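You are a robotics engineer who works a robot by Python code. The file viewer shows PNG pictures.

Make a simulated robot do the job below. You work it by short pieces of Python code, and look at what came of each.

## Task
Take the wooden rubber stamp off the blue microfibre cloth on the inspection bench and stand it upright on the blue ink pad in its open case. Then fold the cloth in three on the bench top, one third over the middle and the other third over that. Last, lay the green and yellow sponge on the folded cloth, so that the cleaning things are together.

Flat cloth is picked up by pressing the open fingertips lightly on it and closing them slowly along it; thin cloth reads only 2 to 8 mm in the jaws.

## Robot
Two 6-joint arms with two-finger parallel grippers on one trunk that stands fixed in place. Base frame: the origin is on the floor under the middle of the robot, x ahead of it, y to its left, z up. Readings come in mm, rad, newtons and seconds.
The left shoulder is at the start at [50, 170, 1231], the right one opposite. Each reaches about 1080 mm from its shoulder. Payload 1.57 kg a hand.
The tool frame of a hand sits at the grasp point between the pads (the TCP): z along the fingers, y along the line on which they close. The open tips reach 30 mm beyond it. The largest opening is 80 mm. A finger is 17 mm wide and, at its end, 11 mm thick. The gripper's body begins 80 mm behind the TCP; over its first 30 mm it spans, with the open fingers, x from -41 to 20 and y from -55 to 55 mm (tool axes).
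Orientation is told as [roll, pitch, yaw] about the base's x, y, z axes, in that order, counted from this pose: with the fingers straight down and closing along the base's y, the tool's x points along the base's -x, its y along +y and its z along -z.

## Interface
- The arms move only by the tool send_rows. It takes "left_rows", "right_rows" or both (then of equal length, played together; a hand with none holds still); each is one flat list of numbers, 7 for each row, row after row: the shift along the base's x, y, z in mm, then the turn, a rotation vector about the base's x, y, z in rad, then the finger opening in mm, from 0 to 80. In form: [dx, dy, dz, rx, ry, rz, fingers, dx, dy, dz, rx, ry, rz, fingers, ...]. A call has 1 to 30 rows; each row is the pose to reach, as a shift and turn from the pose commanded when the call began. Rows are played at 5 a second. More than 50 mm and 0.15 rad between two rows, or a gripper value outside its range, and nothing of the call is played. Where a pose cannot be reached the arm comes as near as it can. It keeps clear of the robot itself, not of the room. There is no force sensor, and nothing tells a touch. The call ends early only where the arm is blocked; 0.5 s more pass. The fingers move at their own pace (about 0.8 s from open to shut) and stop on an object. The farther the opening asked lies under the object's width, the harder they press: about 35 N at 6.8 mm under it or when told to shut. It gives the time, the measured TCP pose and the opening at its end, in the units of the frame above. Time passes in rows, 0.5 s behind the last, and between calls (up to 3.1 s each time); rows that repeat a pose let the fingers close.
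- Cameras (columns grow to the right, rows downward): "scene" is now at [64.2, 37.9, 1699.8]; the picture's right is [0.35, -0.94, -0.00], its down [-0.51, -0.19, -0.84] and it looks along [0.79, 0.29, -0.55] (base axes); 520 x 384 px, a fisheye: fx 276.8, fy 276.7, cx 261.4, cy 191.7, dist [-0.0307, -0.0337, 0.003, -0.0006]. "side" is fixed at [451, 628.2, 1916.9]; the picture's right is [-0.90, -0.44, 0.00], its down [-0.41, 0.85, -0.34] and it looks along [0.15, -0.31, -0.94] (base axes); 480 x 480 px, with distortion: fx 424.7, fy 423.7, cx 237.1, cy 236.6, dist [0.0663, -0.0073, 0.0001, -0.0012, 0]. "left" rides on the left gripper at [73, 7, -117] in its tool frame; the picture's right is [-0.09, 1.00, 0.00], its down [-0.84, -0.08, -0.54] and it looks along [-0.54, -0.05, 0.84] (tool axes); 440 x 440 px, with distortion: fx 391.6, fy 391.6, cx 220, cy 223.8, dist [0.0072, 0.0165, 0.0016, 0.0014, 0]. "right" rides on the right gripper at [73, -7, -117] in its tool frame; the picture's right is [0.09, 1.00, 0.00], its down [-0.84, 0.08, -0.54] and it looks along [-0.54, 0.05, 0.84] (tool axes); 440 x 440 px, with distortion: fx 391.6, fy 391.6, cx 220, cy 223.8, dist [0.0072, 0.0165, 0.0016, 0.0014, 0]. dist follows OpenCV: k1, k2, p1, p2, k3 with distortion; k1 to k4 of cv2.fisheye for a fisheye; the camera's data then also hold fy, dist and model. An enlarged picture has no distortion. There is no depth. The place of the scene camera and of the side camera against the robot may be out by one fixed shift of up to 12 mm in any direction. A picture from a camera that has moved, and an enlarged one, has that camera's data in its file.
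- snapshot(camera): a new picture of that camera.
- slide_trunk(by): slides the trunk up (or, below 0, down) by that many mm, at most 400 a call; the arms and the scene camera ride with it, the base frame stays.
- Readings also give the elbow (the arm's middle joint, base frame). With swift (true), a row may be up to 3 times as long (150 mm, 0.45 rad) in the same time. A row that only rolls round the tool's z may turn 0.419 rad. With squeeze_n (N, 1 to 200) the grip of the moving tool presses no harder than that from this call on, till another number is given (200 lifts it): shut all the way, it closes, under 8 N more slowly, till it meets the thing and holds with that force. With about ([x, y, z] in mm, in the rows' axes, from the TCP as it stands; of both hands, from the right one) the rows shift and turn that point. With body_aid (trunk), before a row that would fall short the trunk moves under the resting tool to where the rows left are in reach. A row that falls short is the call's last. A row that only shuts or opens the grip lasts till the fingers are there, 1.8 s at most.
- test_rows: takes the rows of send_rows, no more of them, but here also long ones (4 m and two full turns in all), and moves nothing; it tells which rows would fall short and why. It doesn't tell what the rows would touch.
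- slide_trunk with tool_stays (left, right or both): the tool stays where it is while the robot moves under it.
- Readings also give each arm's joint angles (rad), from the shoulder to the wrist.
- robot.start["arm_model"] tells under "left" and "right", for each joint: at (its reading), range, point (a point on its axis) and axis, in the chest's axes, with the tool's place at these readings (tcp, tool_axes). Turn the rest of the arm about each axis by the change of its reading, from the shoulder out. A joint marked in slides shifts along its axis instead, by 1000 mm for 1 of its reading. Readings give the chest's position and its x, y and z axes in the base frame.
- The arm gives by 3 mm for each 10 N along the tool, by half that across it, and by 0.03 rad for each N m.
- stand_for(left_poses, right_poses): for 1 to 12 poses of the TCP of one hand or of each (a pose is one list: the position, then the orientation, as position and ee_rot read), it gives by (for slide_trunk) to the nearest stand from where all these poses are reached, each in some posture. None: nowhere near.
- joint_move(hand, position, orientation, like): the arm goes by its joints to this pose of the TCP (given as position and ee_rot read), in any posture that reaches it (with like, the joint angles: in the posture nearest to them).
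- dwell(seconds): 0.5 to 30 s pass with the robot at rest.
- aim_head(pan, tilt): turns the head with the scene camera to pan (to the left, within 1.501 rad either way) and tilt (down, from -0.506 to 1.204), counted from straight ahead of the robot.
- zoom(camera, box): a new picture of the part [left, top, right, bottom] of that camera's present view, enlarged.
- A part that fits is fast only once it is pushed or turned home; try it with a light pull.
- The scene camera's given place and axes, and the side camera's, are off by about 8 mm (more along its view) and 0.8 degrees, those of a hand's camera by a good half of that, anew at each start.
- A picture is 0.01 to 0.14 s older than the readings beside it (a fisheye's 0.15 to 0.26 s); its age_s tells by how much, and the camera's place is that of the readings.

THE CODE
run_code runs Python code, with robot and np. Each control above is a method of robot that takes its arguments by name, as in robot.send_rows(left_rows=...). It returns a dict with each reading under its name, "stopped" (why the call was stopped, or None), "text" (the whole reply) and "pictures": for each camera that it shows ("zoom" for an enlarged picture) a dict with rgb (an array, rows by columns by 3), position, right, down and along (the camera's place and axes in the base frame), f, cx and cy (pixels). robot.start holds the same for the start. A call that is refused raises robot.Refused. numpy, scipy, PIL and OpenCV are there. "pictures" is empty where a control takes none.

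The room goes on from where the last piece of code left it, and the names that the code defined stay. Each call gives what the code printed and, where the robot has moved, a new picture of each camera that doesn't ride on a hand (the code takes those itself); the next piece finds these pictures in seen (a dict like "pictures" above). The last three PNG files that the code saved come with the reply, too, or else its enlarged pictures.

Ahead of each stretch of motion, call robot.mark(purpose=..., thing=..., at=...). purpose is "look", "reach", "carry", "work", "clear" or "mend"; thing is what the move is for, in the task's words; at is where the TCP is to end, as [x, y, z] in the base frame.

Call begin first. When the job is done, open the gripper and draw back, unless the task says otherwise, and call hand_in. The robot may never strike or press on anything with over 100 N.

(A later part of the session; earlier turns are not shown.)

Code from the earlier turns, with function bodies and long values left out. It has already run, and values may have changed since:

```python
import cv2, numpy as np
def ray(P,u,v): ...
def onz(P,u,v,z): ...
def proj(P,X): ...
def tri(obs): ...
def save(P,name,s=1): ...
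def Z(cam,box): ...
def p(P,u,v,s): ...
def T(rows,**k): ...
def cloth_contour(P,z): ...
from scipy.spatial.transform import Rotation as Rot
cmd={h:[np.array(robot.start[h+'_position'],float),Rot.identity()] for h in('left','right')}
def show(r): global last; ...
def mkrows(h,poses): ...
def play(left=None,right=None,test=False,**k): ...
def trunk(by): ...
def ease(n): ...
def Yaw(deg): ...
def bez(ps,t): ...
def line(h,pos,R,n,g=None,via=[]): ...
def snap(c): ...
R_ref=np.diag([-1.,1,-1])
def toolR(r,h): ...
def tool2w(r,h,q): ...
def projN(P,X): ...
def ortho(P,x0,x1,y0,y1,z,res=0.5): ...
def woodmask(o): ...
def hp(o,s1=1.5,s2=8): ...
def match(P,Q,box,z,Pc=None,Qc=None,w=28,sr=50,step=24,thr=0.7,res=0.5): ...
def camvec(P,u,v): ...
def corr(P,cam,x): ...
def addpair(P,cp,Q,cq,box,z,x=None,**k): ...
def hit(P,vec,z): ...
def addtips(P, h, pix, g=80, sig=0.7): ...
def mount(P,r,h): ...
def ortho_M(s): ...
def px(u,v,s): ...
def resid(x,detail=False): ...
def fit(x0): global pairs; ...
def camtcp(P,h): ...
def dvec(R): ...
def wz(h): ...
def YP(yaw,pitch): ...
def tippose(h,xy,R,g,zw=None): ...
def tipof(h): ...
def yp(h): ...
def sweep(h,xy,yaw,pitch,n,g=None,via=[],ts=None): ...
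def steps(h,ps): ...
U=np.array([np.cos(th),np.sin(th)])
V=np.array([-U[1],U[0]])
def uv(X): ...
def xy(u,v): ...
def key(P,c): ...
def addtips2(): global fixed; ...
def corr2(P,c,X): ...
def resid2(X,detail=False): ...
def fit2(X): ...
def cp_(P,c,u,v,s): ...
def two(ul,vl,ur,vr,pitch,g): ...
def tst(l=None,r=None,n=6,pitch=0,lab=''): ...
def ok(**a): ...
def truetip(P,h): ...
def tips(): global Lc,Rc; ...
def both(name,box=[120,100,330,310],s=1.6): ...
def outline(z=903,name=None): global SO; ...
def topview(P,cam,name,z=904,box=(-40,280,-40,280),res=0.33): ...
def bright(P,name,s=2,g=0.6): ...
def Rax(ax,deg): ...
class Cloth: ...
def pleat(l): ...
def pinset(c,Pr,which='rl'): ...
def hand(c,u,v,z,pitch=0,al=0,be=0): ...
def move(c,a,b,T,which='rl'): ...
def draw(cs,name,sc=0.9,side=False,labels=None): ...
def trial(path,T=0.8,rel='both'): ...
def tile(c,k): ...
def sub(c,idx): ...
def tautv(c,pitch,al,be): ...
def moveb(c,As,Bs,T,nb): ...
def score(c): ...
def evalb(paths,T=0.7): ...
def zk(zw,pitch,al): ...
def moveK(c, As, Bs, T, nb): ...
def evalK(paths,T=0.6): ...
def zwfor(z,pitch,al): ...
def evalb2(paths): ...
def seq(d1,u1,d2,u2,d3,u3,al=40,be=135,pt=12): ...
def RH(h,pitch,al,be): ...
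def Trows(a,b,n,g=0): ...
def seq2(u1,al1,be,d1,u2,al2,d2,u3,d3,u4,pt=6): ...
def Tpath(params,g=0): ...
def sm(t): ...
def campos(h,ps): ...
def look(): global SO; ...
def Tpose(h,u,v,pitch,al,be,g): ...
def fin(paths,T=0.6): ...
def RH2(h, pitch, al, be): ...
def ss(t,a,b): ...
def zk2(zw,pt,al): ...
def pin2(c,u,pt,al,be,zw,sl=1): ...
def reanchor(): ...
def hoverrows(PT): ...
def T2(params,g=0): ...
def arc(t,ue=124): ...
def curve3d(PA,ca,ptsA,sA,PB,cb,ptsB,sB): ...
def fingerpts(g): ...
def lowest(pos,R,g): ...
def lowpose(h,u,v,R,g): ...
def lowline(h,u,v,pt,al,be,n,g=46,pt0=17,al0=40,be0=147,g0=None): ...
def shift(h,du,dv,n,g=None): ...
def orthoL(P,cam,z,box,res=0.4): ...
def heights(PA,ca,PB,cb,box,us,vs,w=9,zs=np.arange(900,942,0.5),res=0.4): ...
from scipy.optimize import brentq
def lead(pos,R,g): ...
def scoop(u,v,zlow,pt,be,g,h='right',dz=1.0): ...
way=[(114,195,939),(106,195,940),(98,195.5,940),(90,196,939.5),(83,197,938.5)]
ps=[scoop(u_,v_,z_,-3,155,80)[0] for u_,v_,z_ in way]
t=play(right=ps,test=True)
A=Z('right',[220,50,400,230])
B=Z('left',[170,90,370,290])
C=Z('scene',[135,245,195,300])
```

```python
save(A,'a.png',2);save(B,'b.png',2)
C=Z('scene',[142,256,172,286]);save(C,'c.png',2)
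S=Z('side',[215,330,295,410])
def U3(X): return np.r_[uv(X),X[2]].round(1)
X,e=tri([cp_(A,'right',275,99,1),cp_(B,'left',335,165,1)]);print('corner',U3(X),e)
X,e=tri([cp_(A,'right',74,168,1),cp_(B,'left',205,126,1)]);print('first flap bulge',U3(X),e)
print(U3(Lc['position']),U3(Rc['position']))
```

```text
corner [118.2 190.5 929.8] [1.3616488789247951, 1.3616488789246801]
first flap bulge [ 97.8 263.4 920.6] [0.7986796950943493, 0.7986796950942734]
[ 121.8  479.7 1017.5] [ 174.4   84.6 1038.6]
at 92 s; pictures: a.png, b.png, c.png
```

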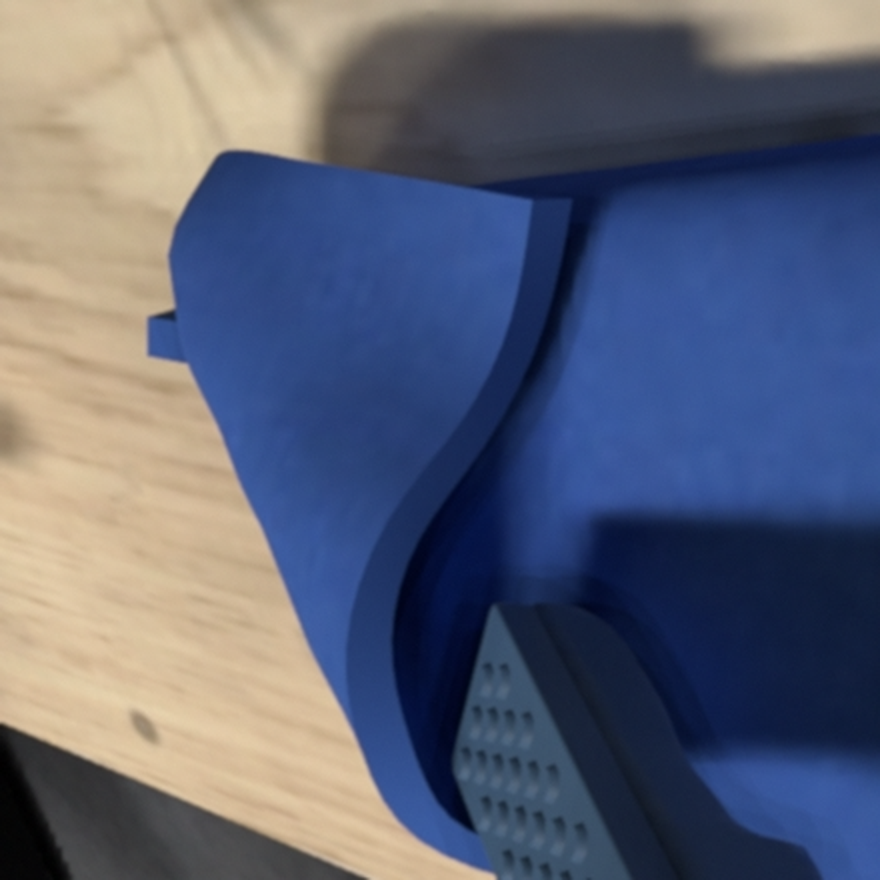

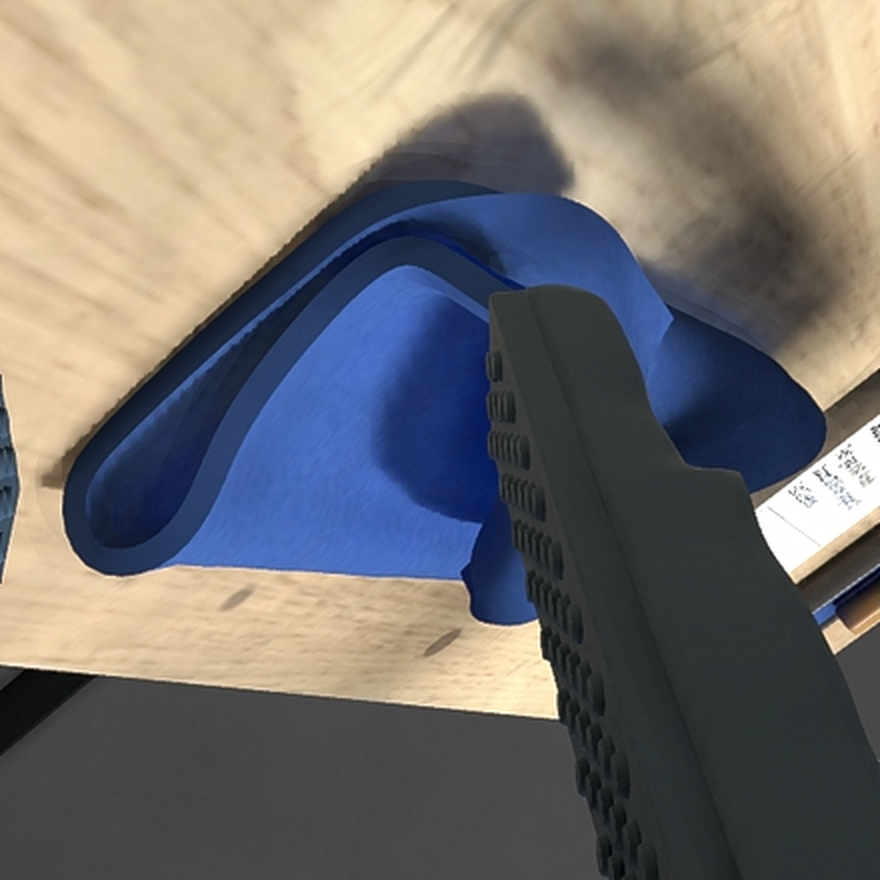

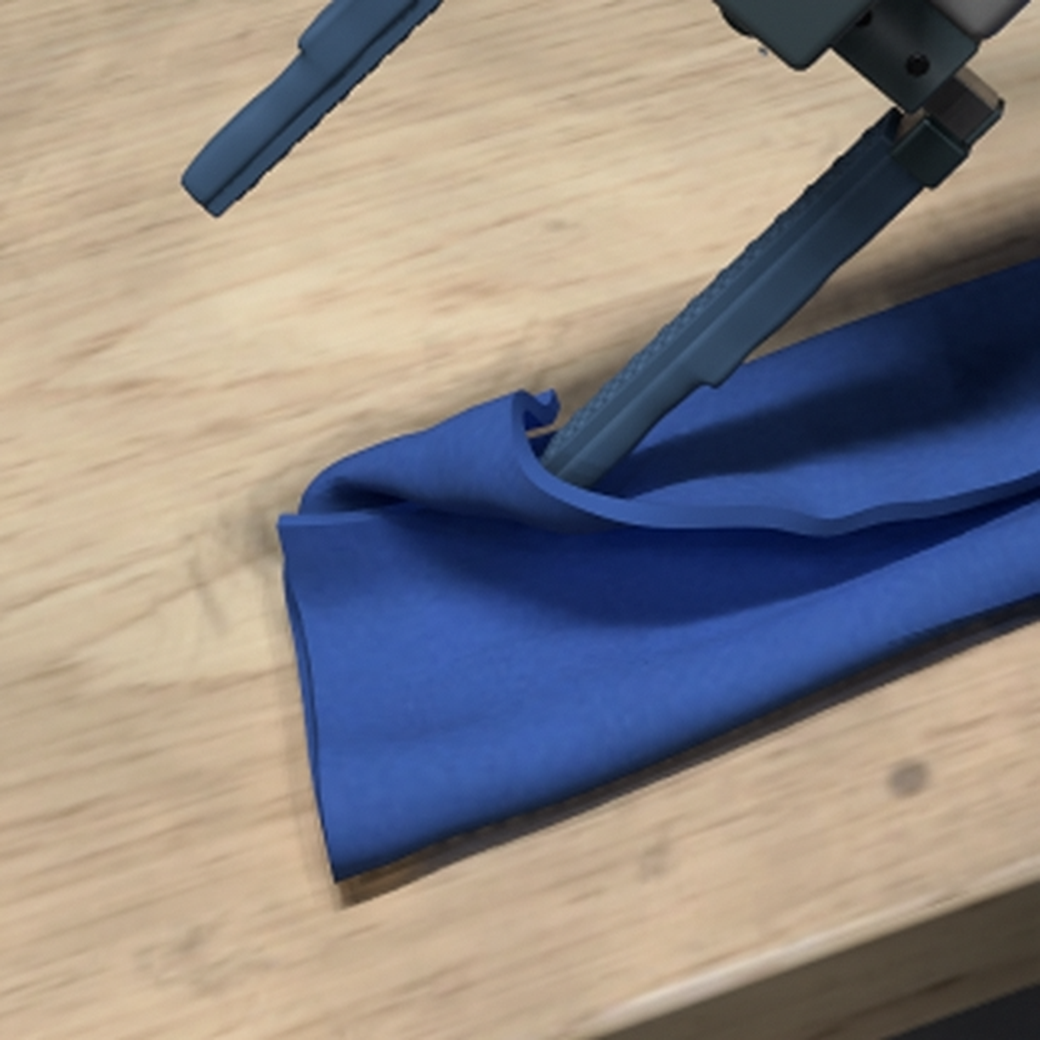

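```python
U3v=np.r_[U,0.];V3v=np.r_[V,0.];Zv=np.array([0,0,1.])
def OR(az,th,be):
    az,th,be=np.radians([az,th,be])
    hdir=np.sin(az)*U3v+np.cos(az)*V3v
    d=np.sin(th)*hdir-np.cos(th)*Zv;n0=np.cos(th)*hdir+np.sin(th)*Zv;s=np.cos(az)*U3v-np.sin(az)*V3v
    x_=-np.cos(be)*s-np.sin(be)*n0
    return Rot.from_matrix(np.array([x_,np.cross(d,x_),d]).T@R_ref.T)
def deOR(R):
    M=R.as_matrix()@R_ref;d=M[:,2];th=np.arccos(-d[2]);az=np.arctan2(d@U3v,d@V3v)
    hdir=np.sin(az)*U3v+np.cos(az)*V3v;n0=np.cos(th)*hdir+np.sin(th)*Zv;s=np.cos(az)*U3v-np.sin(az)*V3v
    return np.degrees([az,th,np.arctan2(-M[:,0]@n0,-M[:,0]@s)])
def scoop2(u,v,zlow,az,be,g,h='right',dz=1.0):
    f=lambda th:lowest(*tippose(h,xy(u,v),OR(az,th,be),g))[0][2]+dz-zlow
    th=brentq(f,15,80);ps=tippose(h,xy(u,v),OR(az,th,be),g);ps[0][:2]+=xy(u,v)-lead(*ps)[:2]
    return ps,th
a0=deOR(cmd['right'][1]);print(a0,wz('right'))
t0=uv(tipof('right')) if False else uv(cmd['right'][0]+30*dvec(cmd['right'][1]));print(t0)
qe,the=scoop2(88,165,932,20,-25,80);te=uv(qe[0]+30*dvec(qe[1]));print(qe[0],the,te)
n=26;ps=[]
for i in range(1,n+1):
    s_=i/n
    back=min(1,i/4.);back=back*back*(3-2*back)
    r_=np.interp(i,[0,1.5,3,24,26],[0,0.0,0.04,0.965,1])
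    tp=t0+np.array([0,-26])*back+(te-t0-np.array([0,-26]))*r_
    R_=OR(a0[0]+(20-a0[0])*r_,a0[1]+(the-a0[1])*r_,a0[2]+(-25-a0[2])*r_)
    ps.append(tippose('right',xy(*tp),R_,80))
print(steps('right',ps))
for q in ps[::2]+ps[-1:]:
    lo,W=lowest(*q);Wu=np.array([uv(w) for w in W]);m=Wu[:,1]>183
    print(U3(lo),'left part min z',W[m,2].min().round(1) if m.any() else None)
t=play(right=ps,test=True)
```

```text
[ -2.2  54.  151.3] 1121.5
[101.4 218.3]
[480.1 523.1 986.3] 52.069163793071056 [111.5 180.2]
(np.float64(9.254737778154709), 0.14661179100404254)
[ 85.8 184.3 937.5] left part min z 937.5
[ 80.  167.4 939.2] left part min z 996.7
[ 68.8 167.6 944.9] left part min z 988.8
[ 63.8 176.4 952.6] left part min z 964.4
[ 59.4 183.8 961.2] left part min z 961.2
[148.6 174.  960.5] left part min z 969.9
[142.6 165.5 950.8] left part min z 978.1
[135.7 155.6 942.1] left part min z 985.8
[123.6 151.4 935.6] left part min z 992.3
[110.2 150.4 931.6] left part min z 997.2
[ 96.9 152.6 930.6] left part min z 1000.0
[ 99. 151. 930.] left part min z 998.2
[ 90.3 154.3 930.6] left part min z 994.9
[ 88.  155.5 931. ] left part min z 993.7
TEST right hand would fall short: row 24, 25, 26 (row 24: the arm can't take that pose from this posture; short by 3.0 mm and 6.039 rad; another posture of the arm reaches the last pose; with body_aid the robot looks for a place from which the rows are in reach)
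at 92 s; pictures: scene, side
```

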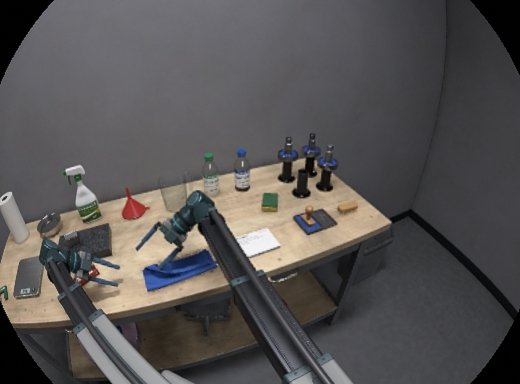

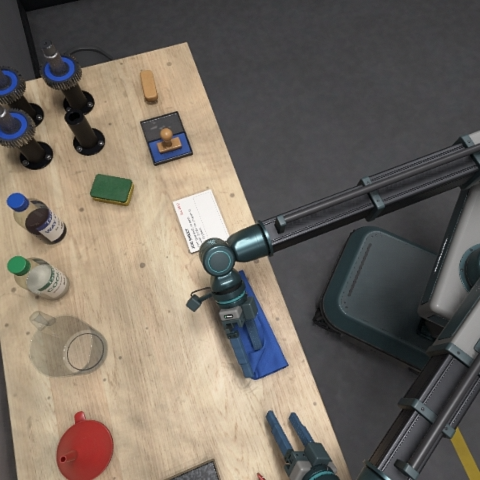

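```python
_mk0=mkrows
def mkrows(h,ps):
    r=np.array(_mk0(h,ps),float).reshape(-1,7);prev=np.zeros(3)
    for i in range(len(r)):
        w=r[i,3:6];m=np.linalg.norm(w)
        if m>1e-6:
            w2=w*(1-2*np.pi/m)
            if np.linalg.norm(w2-prev)<np.linalg.norm(w-prev): r[i,3:6]=w2
        prev=r[i,3:6].copy()
    return [float(a) for a in r.ravel()]
print(np.array(mkrows('right',ps)).reshape(-1,7)[-5:].round(2).tolist())
t=play(right=ps,test=True)
```

```text
[[25.98, -23.61, -5.21, -1.44, 1.78, -1.8, 80.0], [26.31, -23.83, -5.46, -1.5, 1.89, -1.87, 80.0], [26.63, -24.04, -5.72, -1.56, 2.01, -1.93, 80.0], [26.76, -24.12, -5.82, -1.59, 2.06, -1.96, 80.0], [26.89, -24.21, -5.93, -1.61, 2.11, -1.98, 80.0]]
TEST every row is in reach
at 92 s; pictures: scene, side
```

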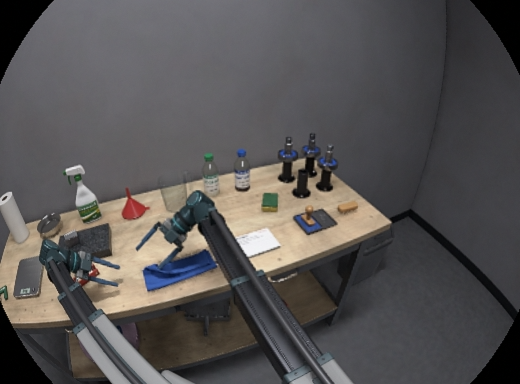

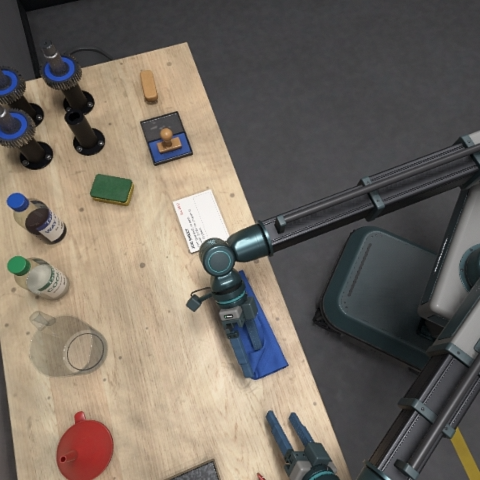

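```python
ps=[]
for f_ in (0.15,0.45,0.8,1.0):
    ps.append(tippose('right',xy(*(t0+np.array([5,-32])*f_)),OR(a0[0],a0[1],a0[2]),80))
print(steps('right',ps))
robot.mark(purpose='mend',thing='turned-over corner of the blue microfibre cloth',at=[float(a) for a in ps[-1][0]])
play(right=ps)
look()
```

```text
(np.float64(11.335894318491077), 2.7265526925652344e-16)
t 93.2 stopped None chest [0.5, 2.2, 1123.7]
  left [322.6, 644.2, 971.2] [0.608, -0.571, -1.556] grip 45.8 q [1.321, 0.0, 0.093, 0.094, 0.766, -1.85, -2.581] | cmd [321.6 644.7 971.3]
  right [479.3, 529.0, 994.0] [-0.875, -0.401, -2.603] grip 80.0 q [-0.801, 0.0, 0.204, 0.202, 0.941, -1.613, -2.67] | cmd [479.8 528.8 992.2]
left tip [ 85.2 333.9] 951.6 [-89.1 -32.5  34.8]
right tip [105.7 185.4] 974.4 [-149.   -23.   -50.3]
at 93 s; pictures: scene, side, a.png, b.png, c.png
```

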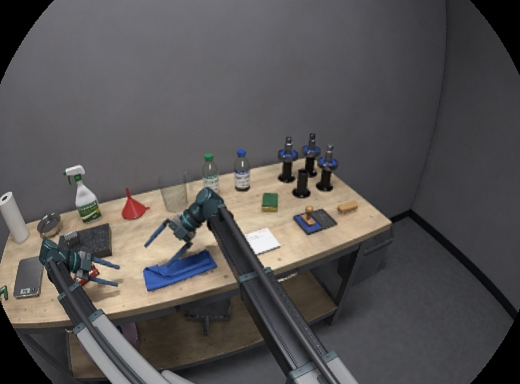

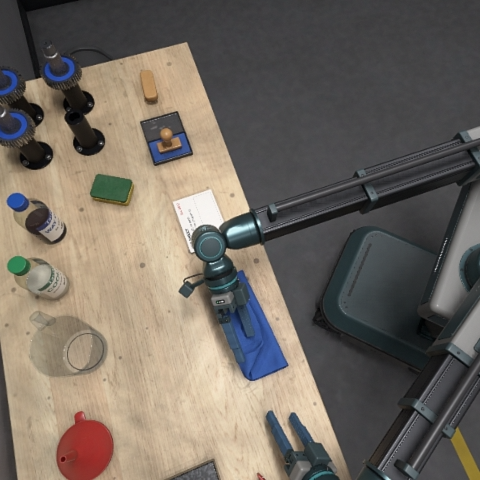

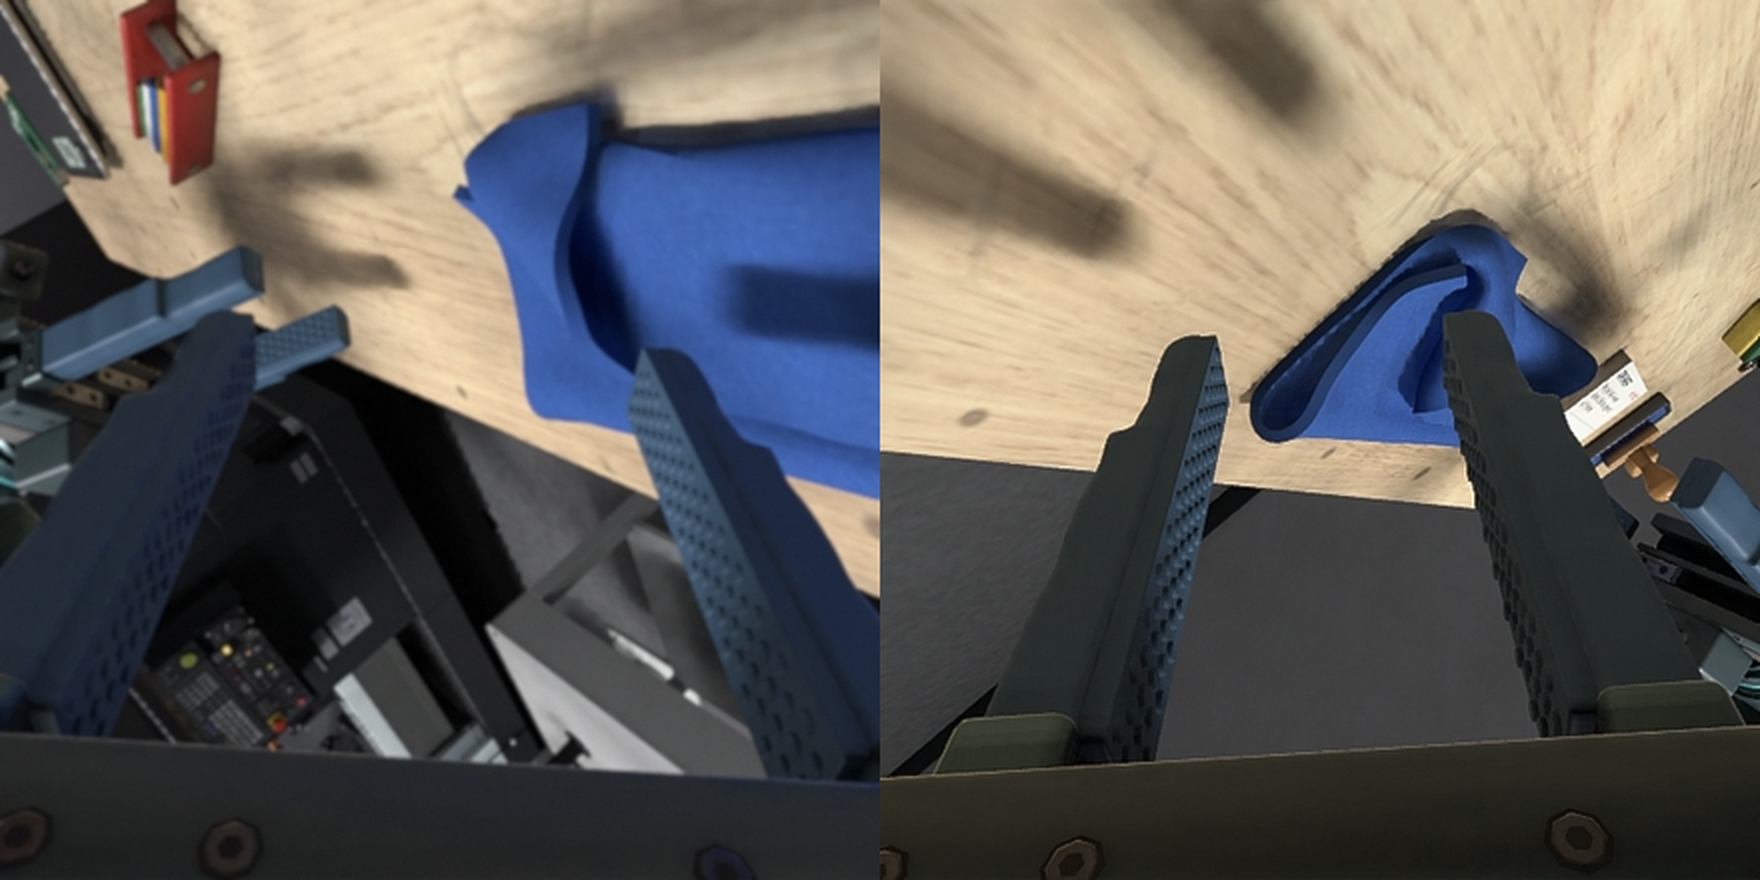

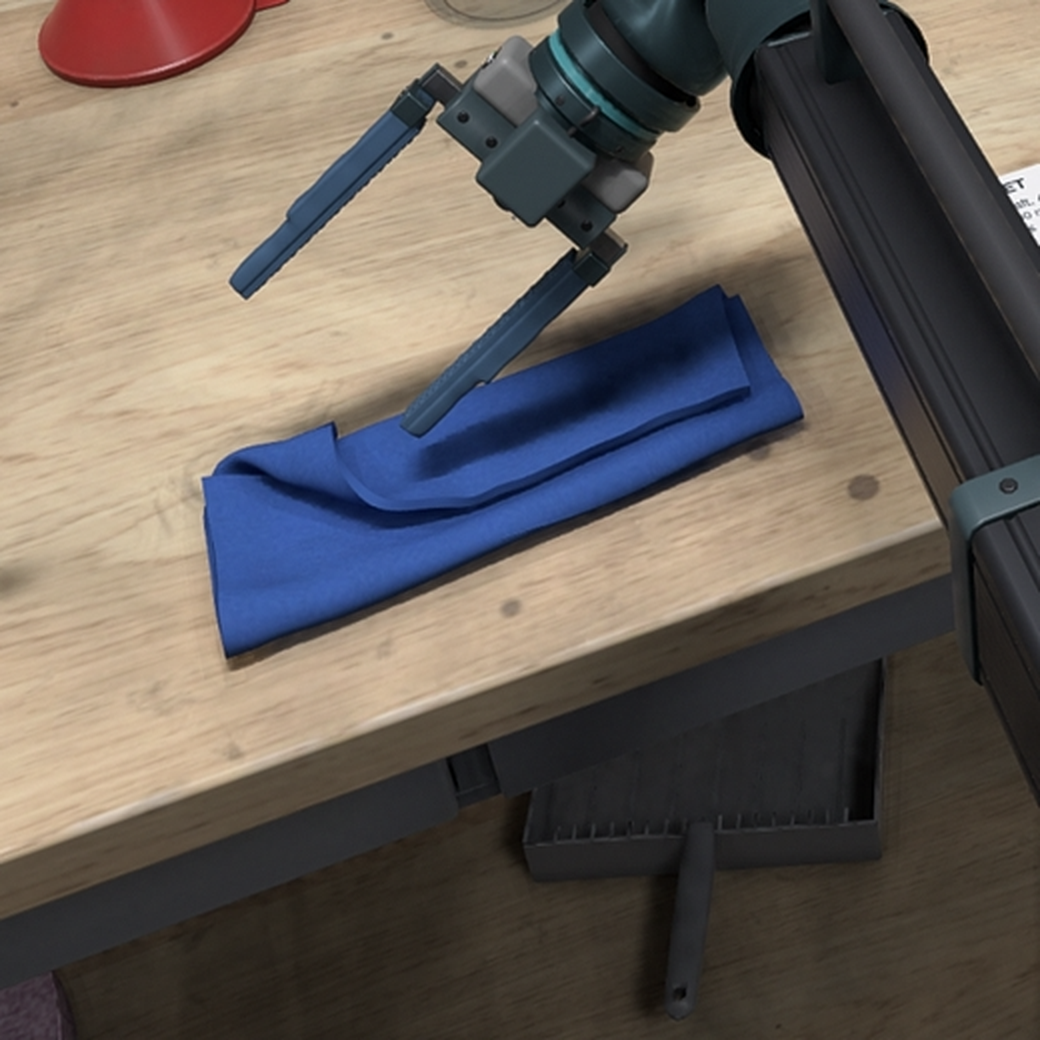

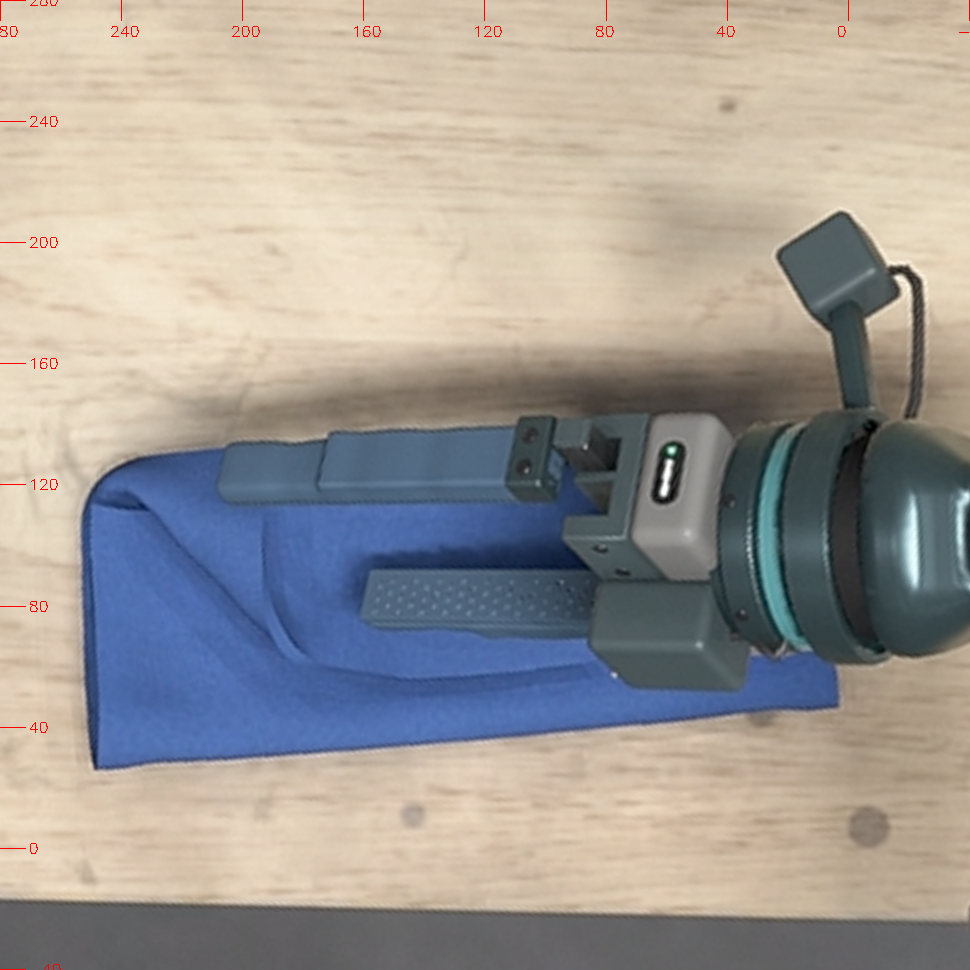

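```python
A1=Z('right',[220,35,380,195]);B1=Z('left',[170,90,370,290]);C1=Z('scene',[142,256,172,286]);S1=SO
a0=deOR(cmd['right'][1]);t0=uv(cmd['right'][0]+30*dvec(cmd['right'][1]))
qe,the=scoop2(88,172,928,18,-20,80);te=uv(qe[0]+30*dvec(qe[1]));print(qe[0],the,te,a0)
n=24;ps=[]
for i in range(1,n+1):
    r_=np.interp(i,[0,1,2,22,23,24],[0,0.025,0.066,0.934,0.975,1])
    R_=OR(a0[0]+(18-a0[0])*r_,a0[1]+(the-a0[1])*r_**3,a0[2]+(-20-a0[2])*r_)
    ps.append(tippose('right',xy(*(t0+(te-t0)*r_)),R_,80))
print(steps('right',ps))
for q in ps[::3]+ps[-1:]:
    lo,W=lowest(*q);print(U3(lo),end=' ')
t=play(right=ps,test=True)
if 'every row' in t['text']:
    robot.mark(purpose='mend',thing='turned-over corner of the blue microfibre cloth',at=[float(a) for a in ps[-1][0]])
    play(right=ps)
    look()
```

```text
[471.1 528.5 982.9] 50.94563768462353 [108.3 190.3] [ -2.2  54.  151.3]
(np.float64(1.111380856432879), 0.13986203774433514)
[ 87.1 157.3 938.6] [ 70.5 165.3 947.4] [ 63.3 179.5 959.8] [150.  174.2 961.3] [141.6 161.8 947.6] [124.2 156.6 936.7] [103.9 157.5 930.6] [ 99.2 158.5 927.9] [ 89.3 162.2 927. ] TEST every row is in reach
t 98.4 stopped None chest [0.4, 2.1, 1123.7]
  left [322.6, 644.2, 971.2] [0.608, -0.571, -1.556] grip 45.8 q [1.321, 0.0, 0.093, 0.094, 0.766, -1.85, -2.581] | cmd [321.6 644.7 971.3]
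  right [471.2, 529.2, 984.1] [0.854, 0.266, 0.265] grip 80.0 q [-0.829, 0.0, 0.171, 0.169, 0.857, -1.311, 0.565] | cmd [471.1 528.5 982.9]
left tip [ 85.1 333.9] 951.6 [-89.1 -32.5  34.8]
right tip [109.2 190.7] 964.8 [15.3 15.4 48.9]
at 98 s; pictures: scene, side, a.png, b.png, c.png
```

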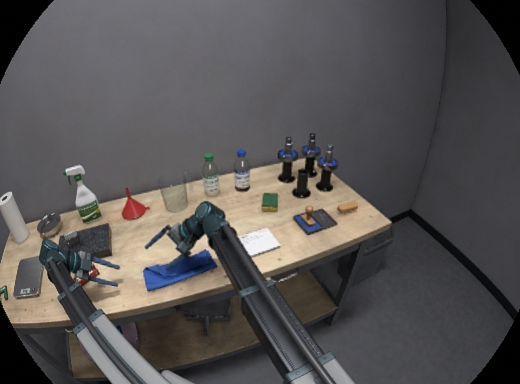

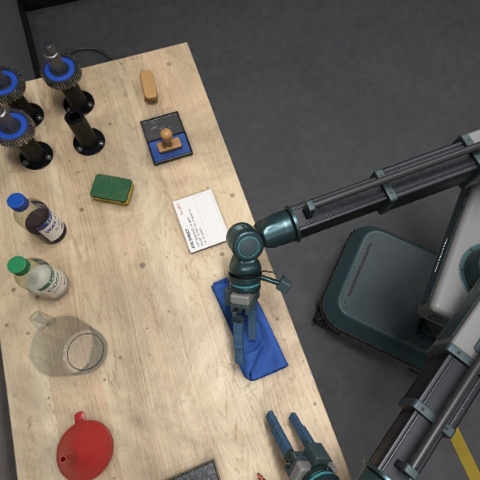

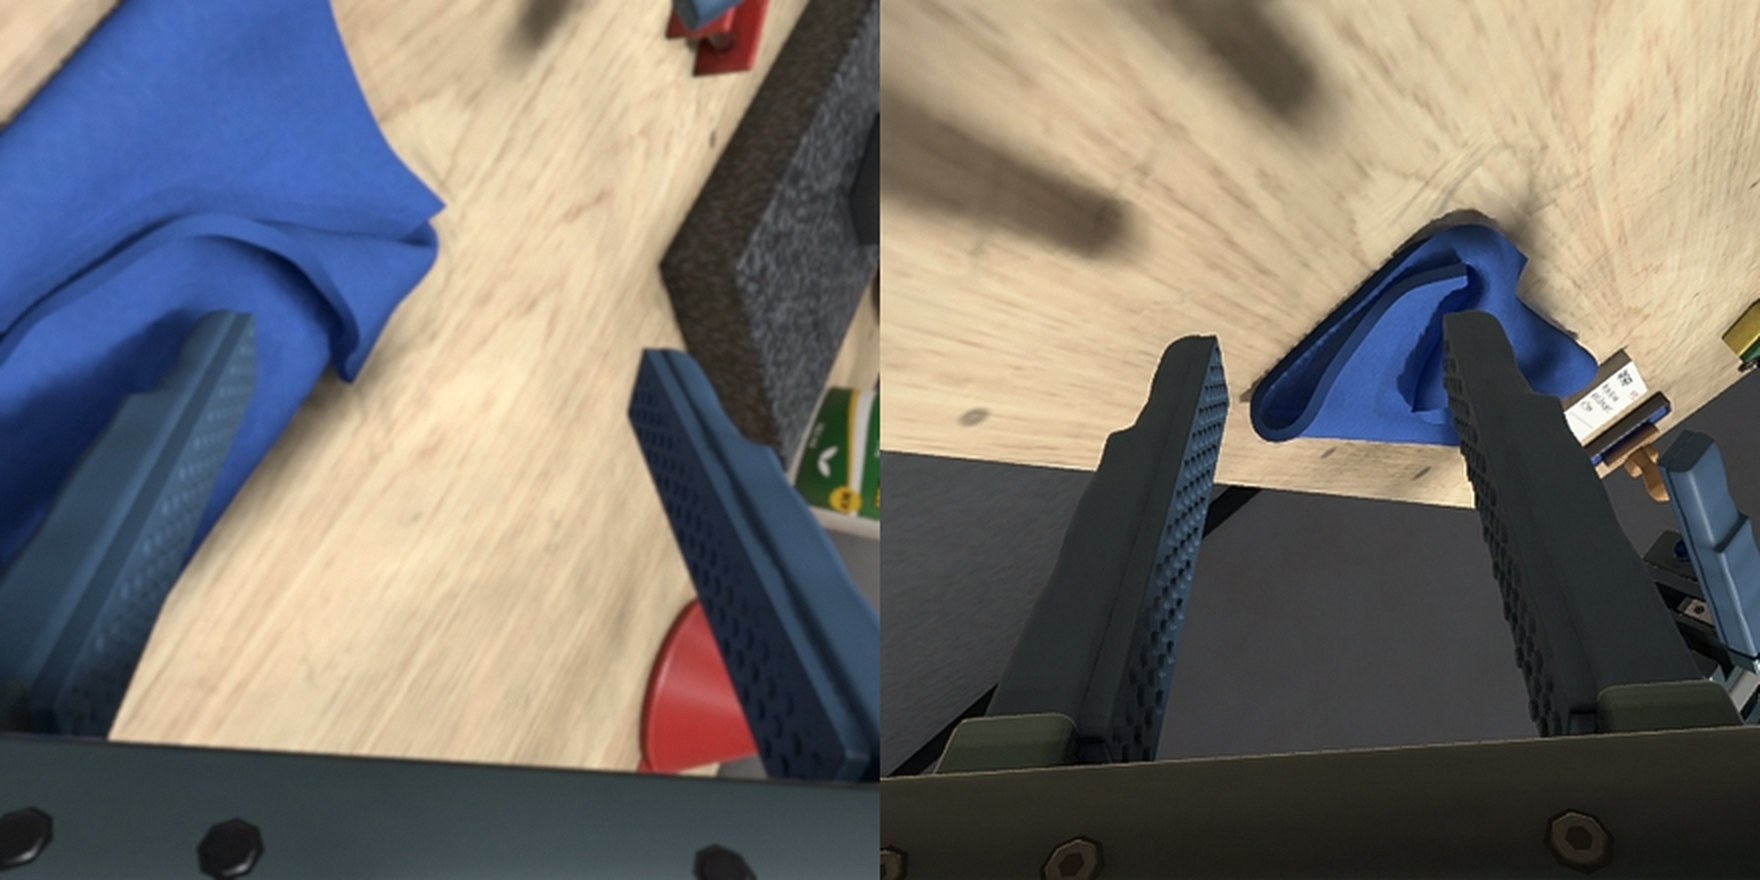

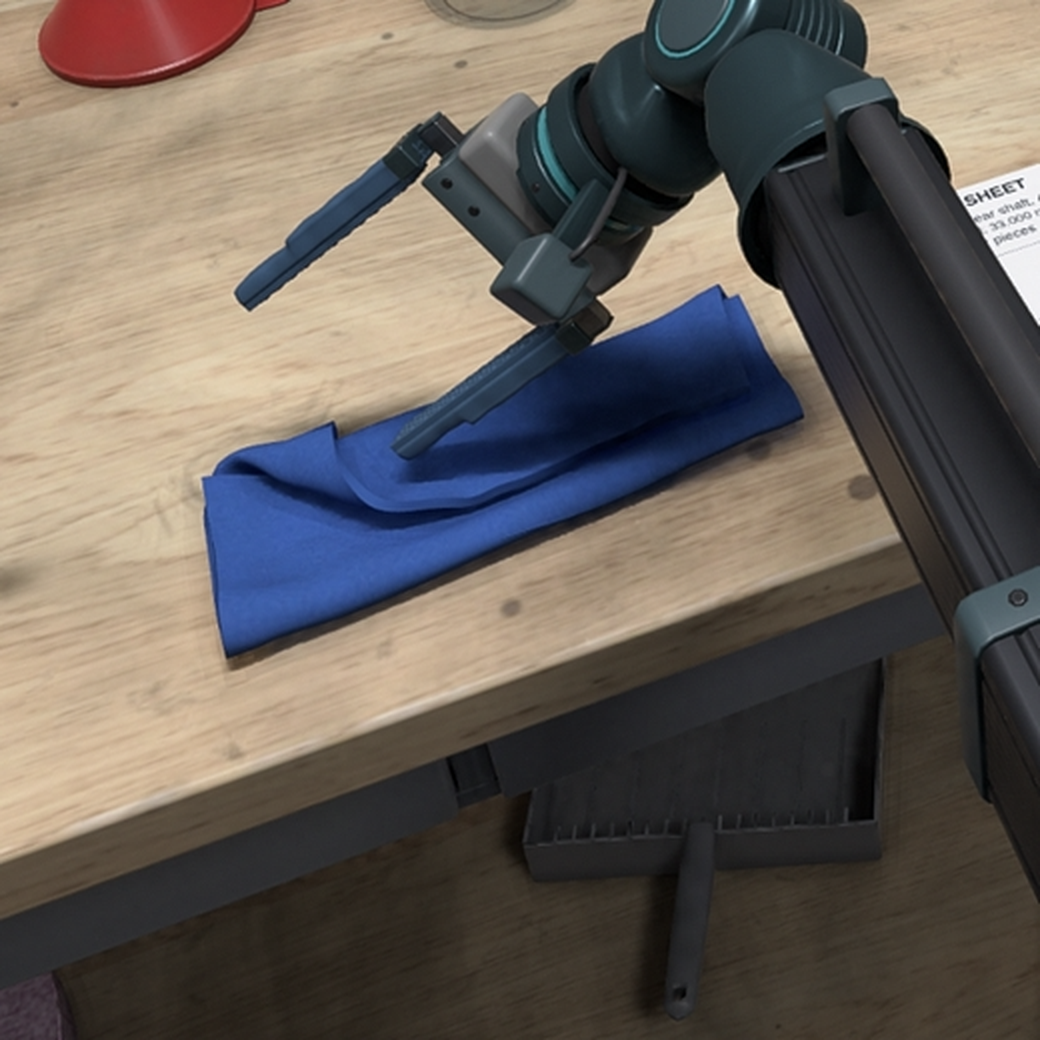

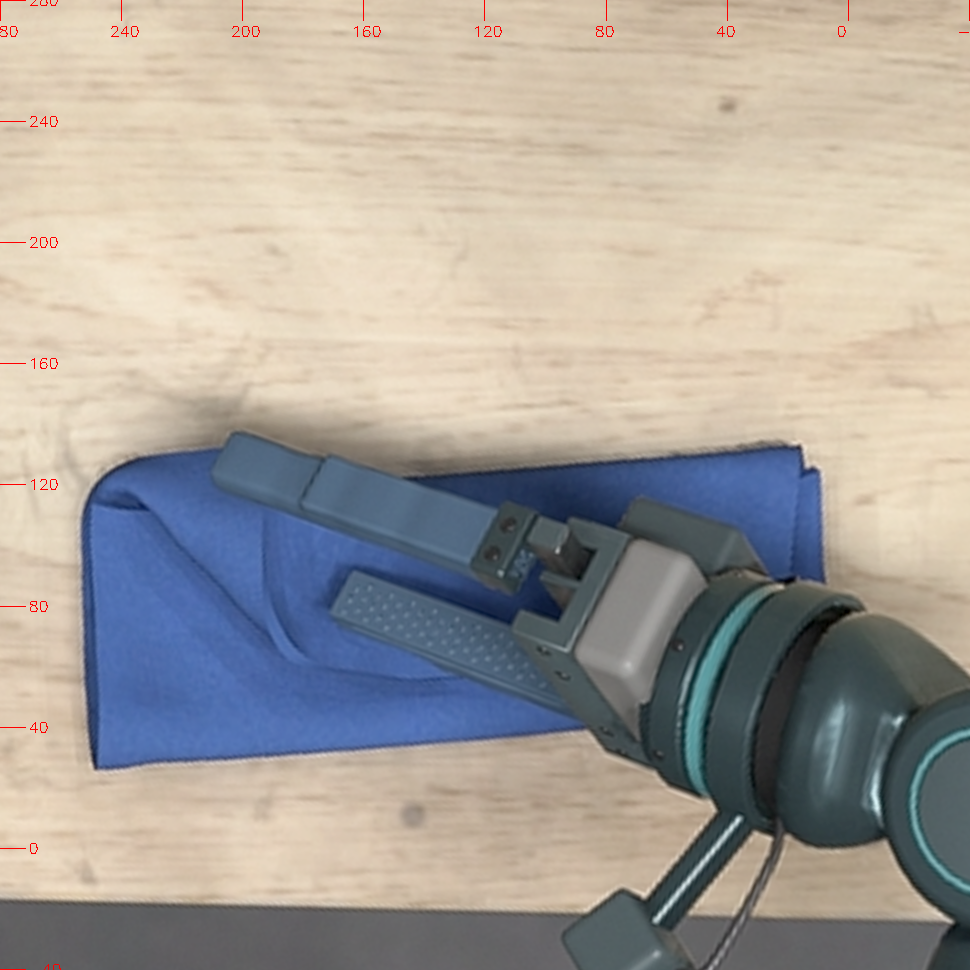

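```python
A2=Z('right',[50,70,230,250]);save(A2,'a.png',2);save(A1,'b.png',2)
C2=Z('scene',[148,258,180,284]);save(C2,'c.png',2)
```

```text
at 98 s; pictures: a.png, b.png, c.png
```

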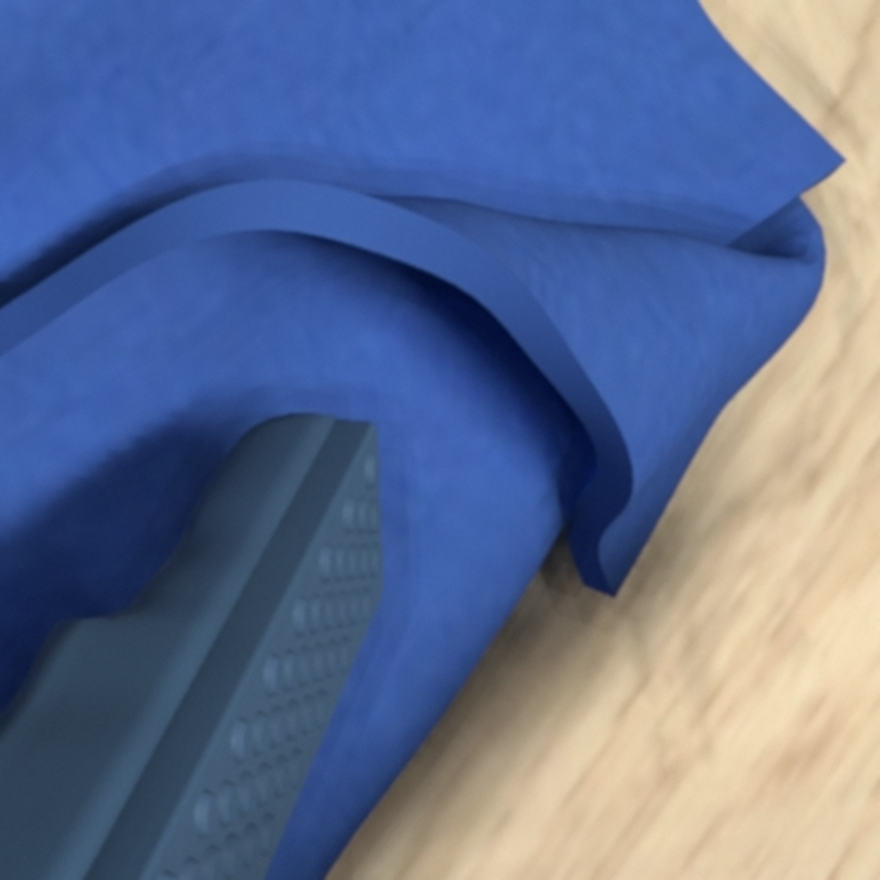

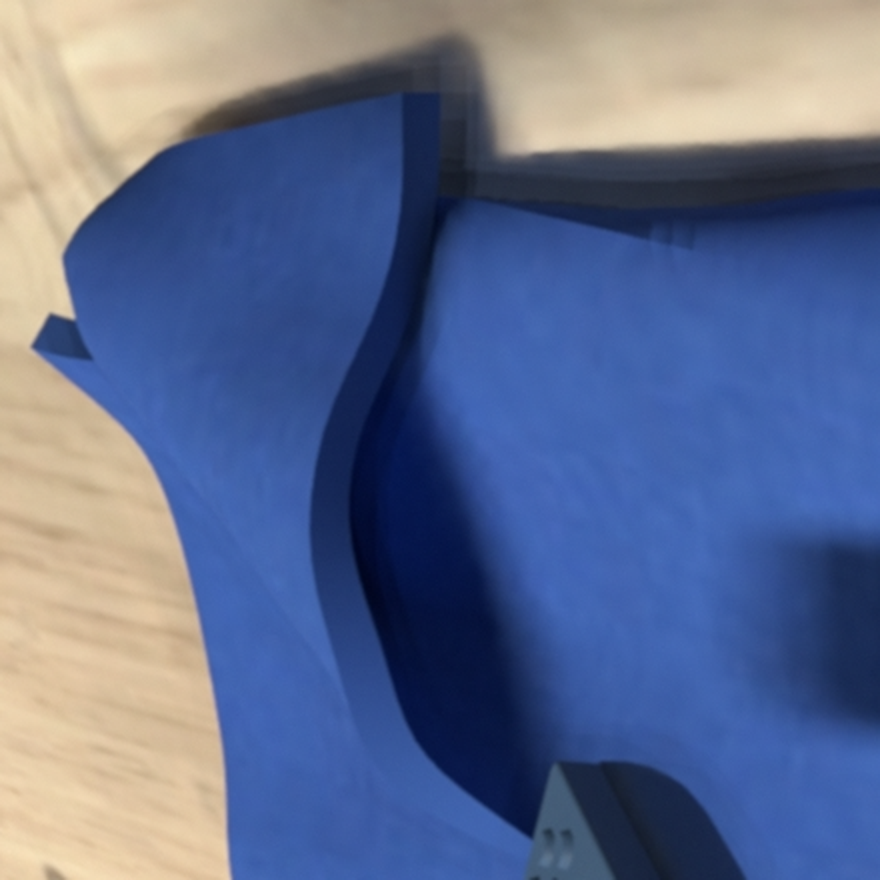

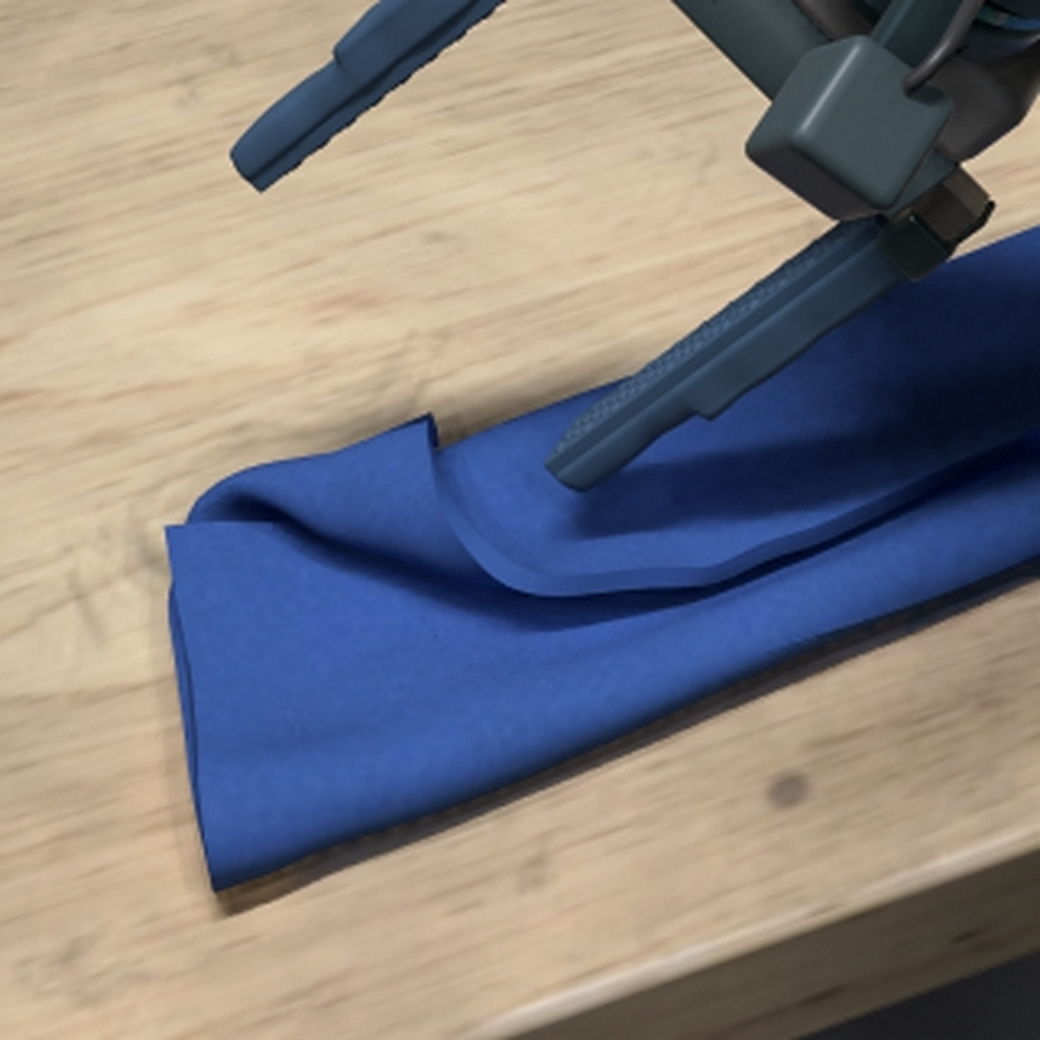

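```python
X,e=tri([cp_(A2,'right',615,596,2),cp_(A1,'right',403,93,2),cp_(C2,'scene',430,413,2)]);print('corner top',U3(X),np.round(e,1))
X,e=tri([cp_(A2,'right',583,584,2),cp_(A1,'right',440,94,2)]);print('corner bottom',U3(X),np.round(e,1))
X,e=tri([cp_(A2,'right',845,159,2),cp_(A1,'right',32,346,2),cp_(C2,'scene',165,526,2)]);print('first flap corner',U3(X),np.round(e,1))
def dens(pl,k=20):
    pl=np.array(pl,float);return np.concatenate([np.linspace(a,b,k,endpoint=False) for a,b in zip(pl,pl[1:])]+[pl[-1:]])
def curve(PA,ca,pa,sa,PB,cb,pb,sb):
    for q in pa:
        best=min((tri([cp_(PA,ca,*q,sa),cp_(PB,cb,*r,sb)]) for r in dens(pb,8)),key=lambda t:t[1][0])
        print(q,U3(best[0]),round(best[1][0],2))
outA2=[(100,245),(200,190),(290,180),(380,198),(470,240),(540,305),(600,390),(630,460)]
outC2=[(700,588),(620,590),(540,597),(500,582),(465,548),(440,510),(432,470),(428,420)]
print('outer edge');curve(A2,'right',outA2,2,C2,'scene',outC2,2)
inA2=[(100,290),(200,238),(290,232),(380,256),(470,296),(530,362),(580,425),(596,470)]
inA1=[(535,838),(470,790),(420,745),(385,660),(358,570),(350,500),(365,420),(410,335),(432,260),(440,180),(440,94)]
print('inner edge');curve(A2,'right',inA2,2,A1,'right',inA1,2)
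Xf,e=tri([cp_(A2,'right',376,422,2),cp_(C2,'scene',545,463,2)]);print('finger near corner',U3(Xf),e)
print('lead cmd',U3(lead(*cmd['right'],80)))
heights(A1,'right',A2,'right',(60,130,160,200),[80,90,100,110],[172,180,186],w=5,zs=np.arange(905,935,0.5))
```

```text
corner top [133.4 196.5 910.3] [1.5 1.4 0.1]
corner bottom [131.7 196.3 906.5] [1.4 1.4]
first flap corner [114.5 249.4 921.1] [1.2 1.5 0.3]
outer edge
(100, 245) [ 62.3 175.3 919.3] 0.17
(200, 190) [ 63.8 183.9 923.5] 0.21
(290, 180) [ 66.7 188.6 928. ] 0.1
(380, 198) [ 71.7 192.2 932.3] 0.03
(470, 240) [ 78.5 194.8 936.3] 0.11
(540, 305) [ 86.1 195.1 939. ] 0.06
(600, 390) [ 96.1 194.9 939.2] 0.17
(630, 460) [105.3 194.6 936.9] 0.03
inner edge
(100, 290) [ 67.8 178.1 924.4] 7.7
(200, 238) [ 68.  183.7 924.4] 3.28
(290, 232) [ 70.4 186.4 926.6] 0.04
(380, 256) [ 76.9 190.8 928.8] 0.15
(470, 296) [ 85.8 195.5 928.9] 0.07
(530, 362) [ 96.2 197.7 927.2] 0.09
(580, 425) [104.6 197.3 927. ] 0.81
(596, 470) [106.8 193.5 930.2] 1.13
finger near corner [ 79.  173.8 941.8] [0.5640150296708685, 0.5640150296707587]
lead cmd [ 88.  172.  934.8]
            172       180       186
   80 911.5/0.5 906.0/0.4 929.0/0.6
   90 919.5/0.4 914.5/0.3 917.5/0.3
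  100 930.5/0.5 919.0/0.4 929.0/0.6
  110 921.5/0.2 923.0/0.5 919.0/0.6
at 98 s; pictures: none, as the robot has not moved
```

```python
way=[(91,175,927,16,-17),(95,180,925.5,13,-14),(98,186,923,10,-11),(99,192,920,8,-10),(99.5,198,918,8,-10),(100,202.5,916.5,8,-10)]
ps=[]
for u_,v_,z_,az_,be_ in way:
    q,th=scoop2(u_,v_,z_,az_,be_,80);ps.append(q);print(U3(lead(*q)),round(th,1),U3(lowest(*q)[0]))
print(steps('right',ps))
t=play(right=ps,test=True)
if 'every row' in t['text']:
    robot.mark(purpose='mend',thing='turned-over corner of the blue microfibre cloth',at=[float(a) for a in ps[-1][0]])
    play(right=ps)
    tips();A3=Z('right',[50,70,230,250]);save(A3,'a.png',2)
    C3=Z('scene',[148,258,180,284]);save(C3,'b.png',2)
    SO=Z('side',[190,290,310,410]);topview(SO,'side','c.png',box=(0,180,110,290),res=0.2)
```

```text
[ 91.  175.  933.6] 50.7 [ 93.3 165.2 926. ]
[ 95.  180.  931.8] 50.2 [ 98.4 170.3 924.5]
[ 98.  186.  928.9] 49.4 [102.5 176.5 922. ]
[ 99.  192.  925.7] 48.3 [104.  182.6 919. ]
[ 99.5 198.  923.6] 47.5 [104.5 188.5 917. ]
[100.  202.5 922. ] 46.9 [104.9 192.9 915.5]
(np.float64(8.377132163321527), 0.09618119741125161)
TEST every row is in reach
t 100.1 stopped None chest [0.4, 2.2, 1123.7]
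  left [322.6, 644.2, 971.2] [0.608, -0.571, -1.556] grip 45.8 q [1.321, 0.0, 0.093, 0.094, 0.766, -1.85, -2.581] | cmd [321.6 644.7 971.3]
  right [448.2, 559.6, 972.9] [0.812, 0.125, 0.548] grip 80.0 q [-0.881, 0.0, 0.19, 0.188, 0.808, -1.414, 0.318] | cmd [447.8 559.6 971.2]
left tip [ 85.1 333.9] 951.6 [-89.1 -32.5  34.8]
right tip [112.1 227.9] 952.3 [31.5  7.  46.5]
at 100 s; pictures: scene, side, a.png, b.png, c.png
```

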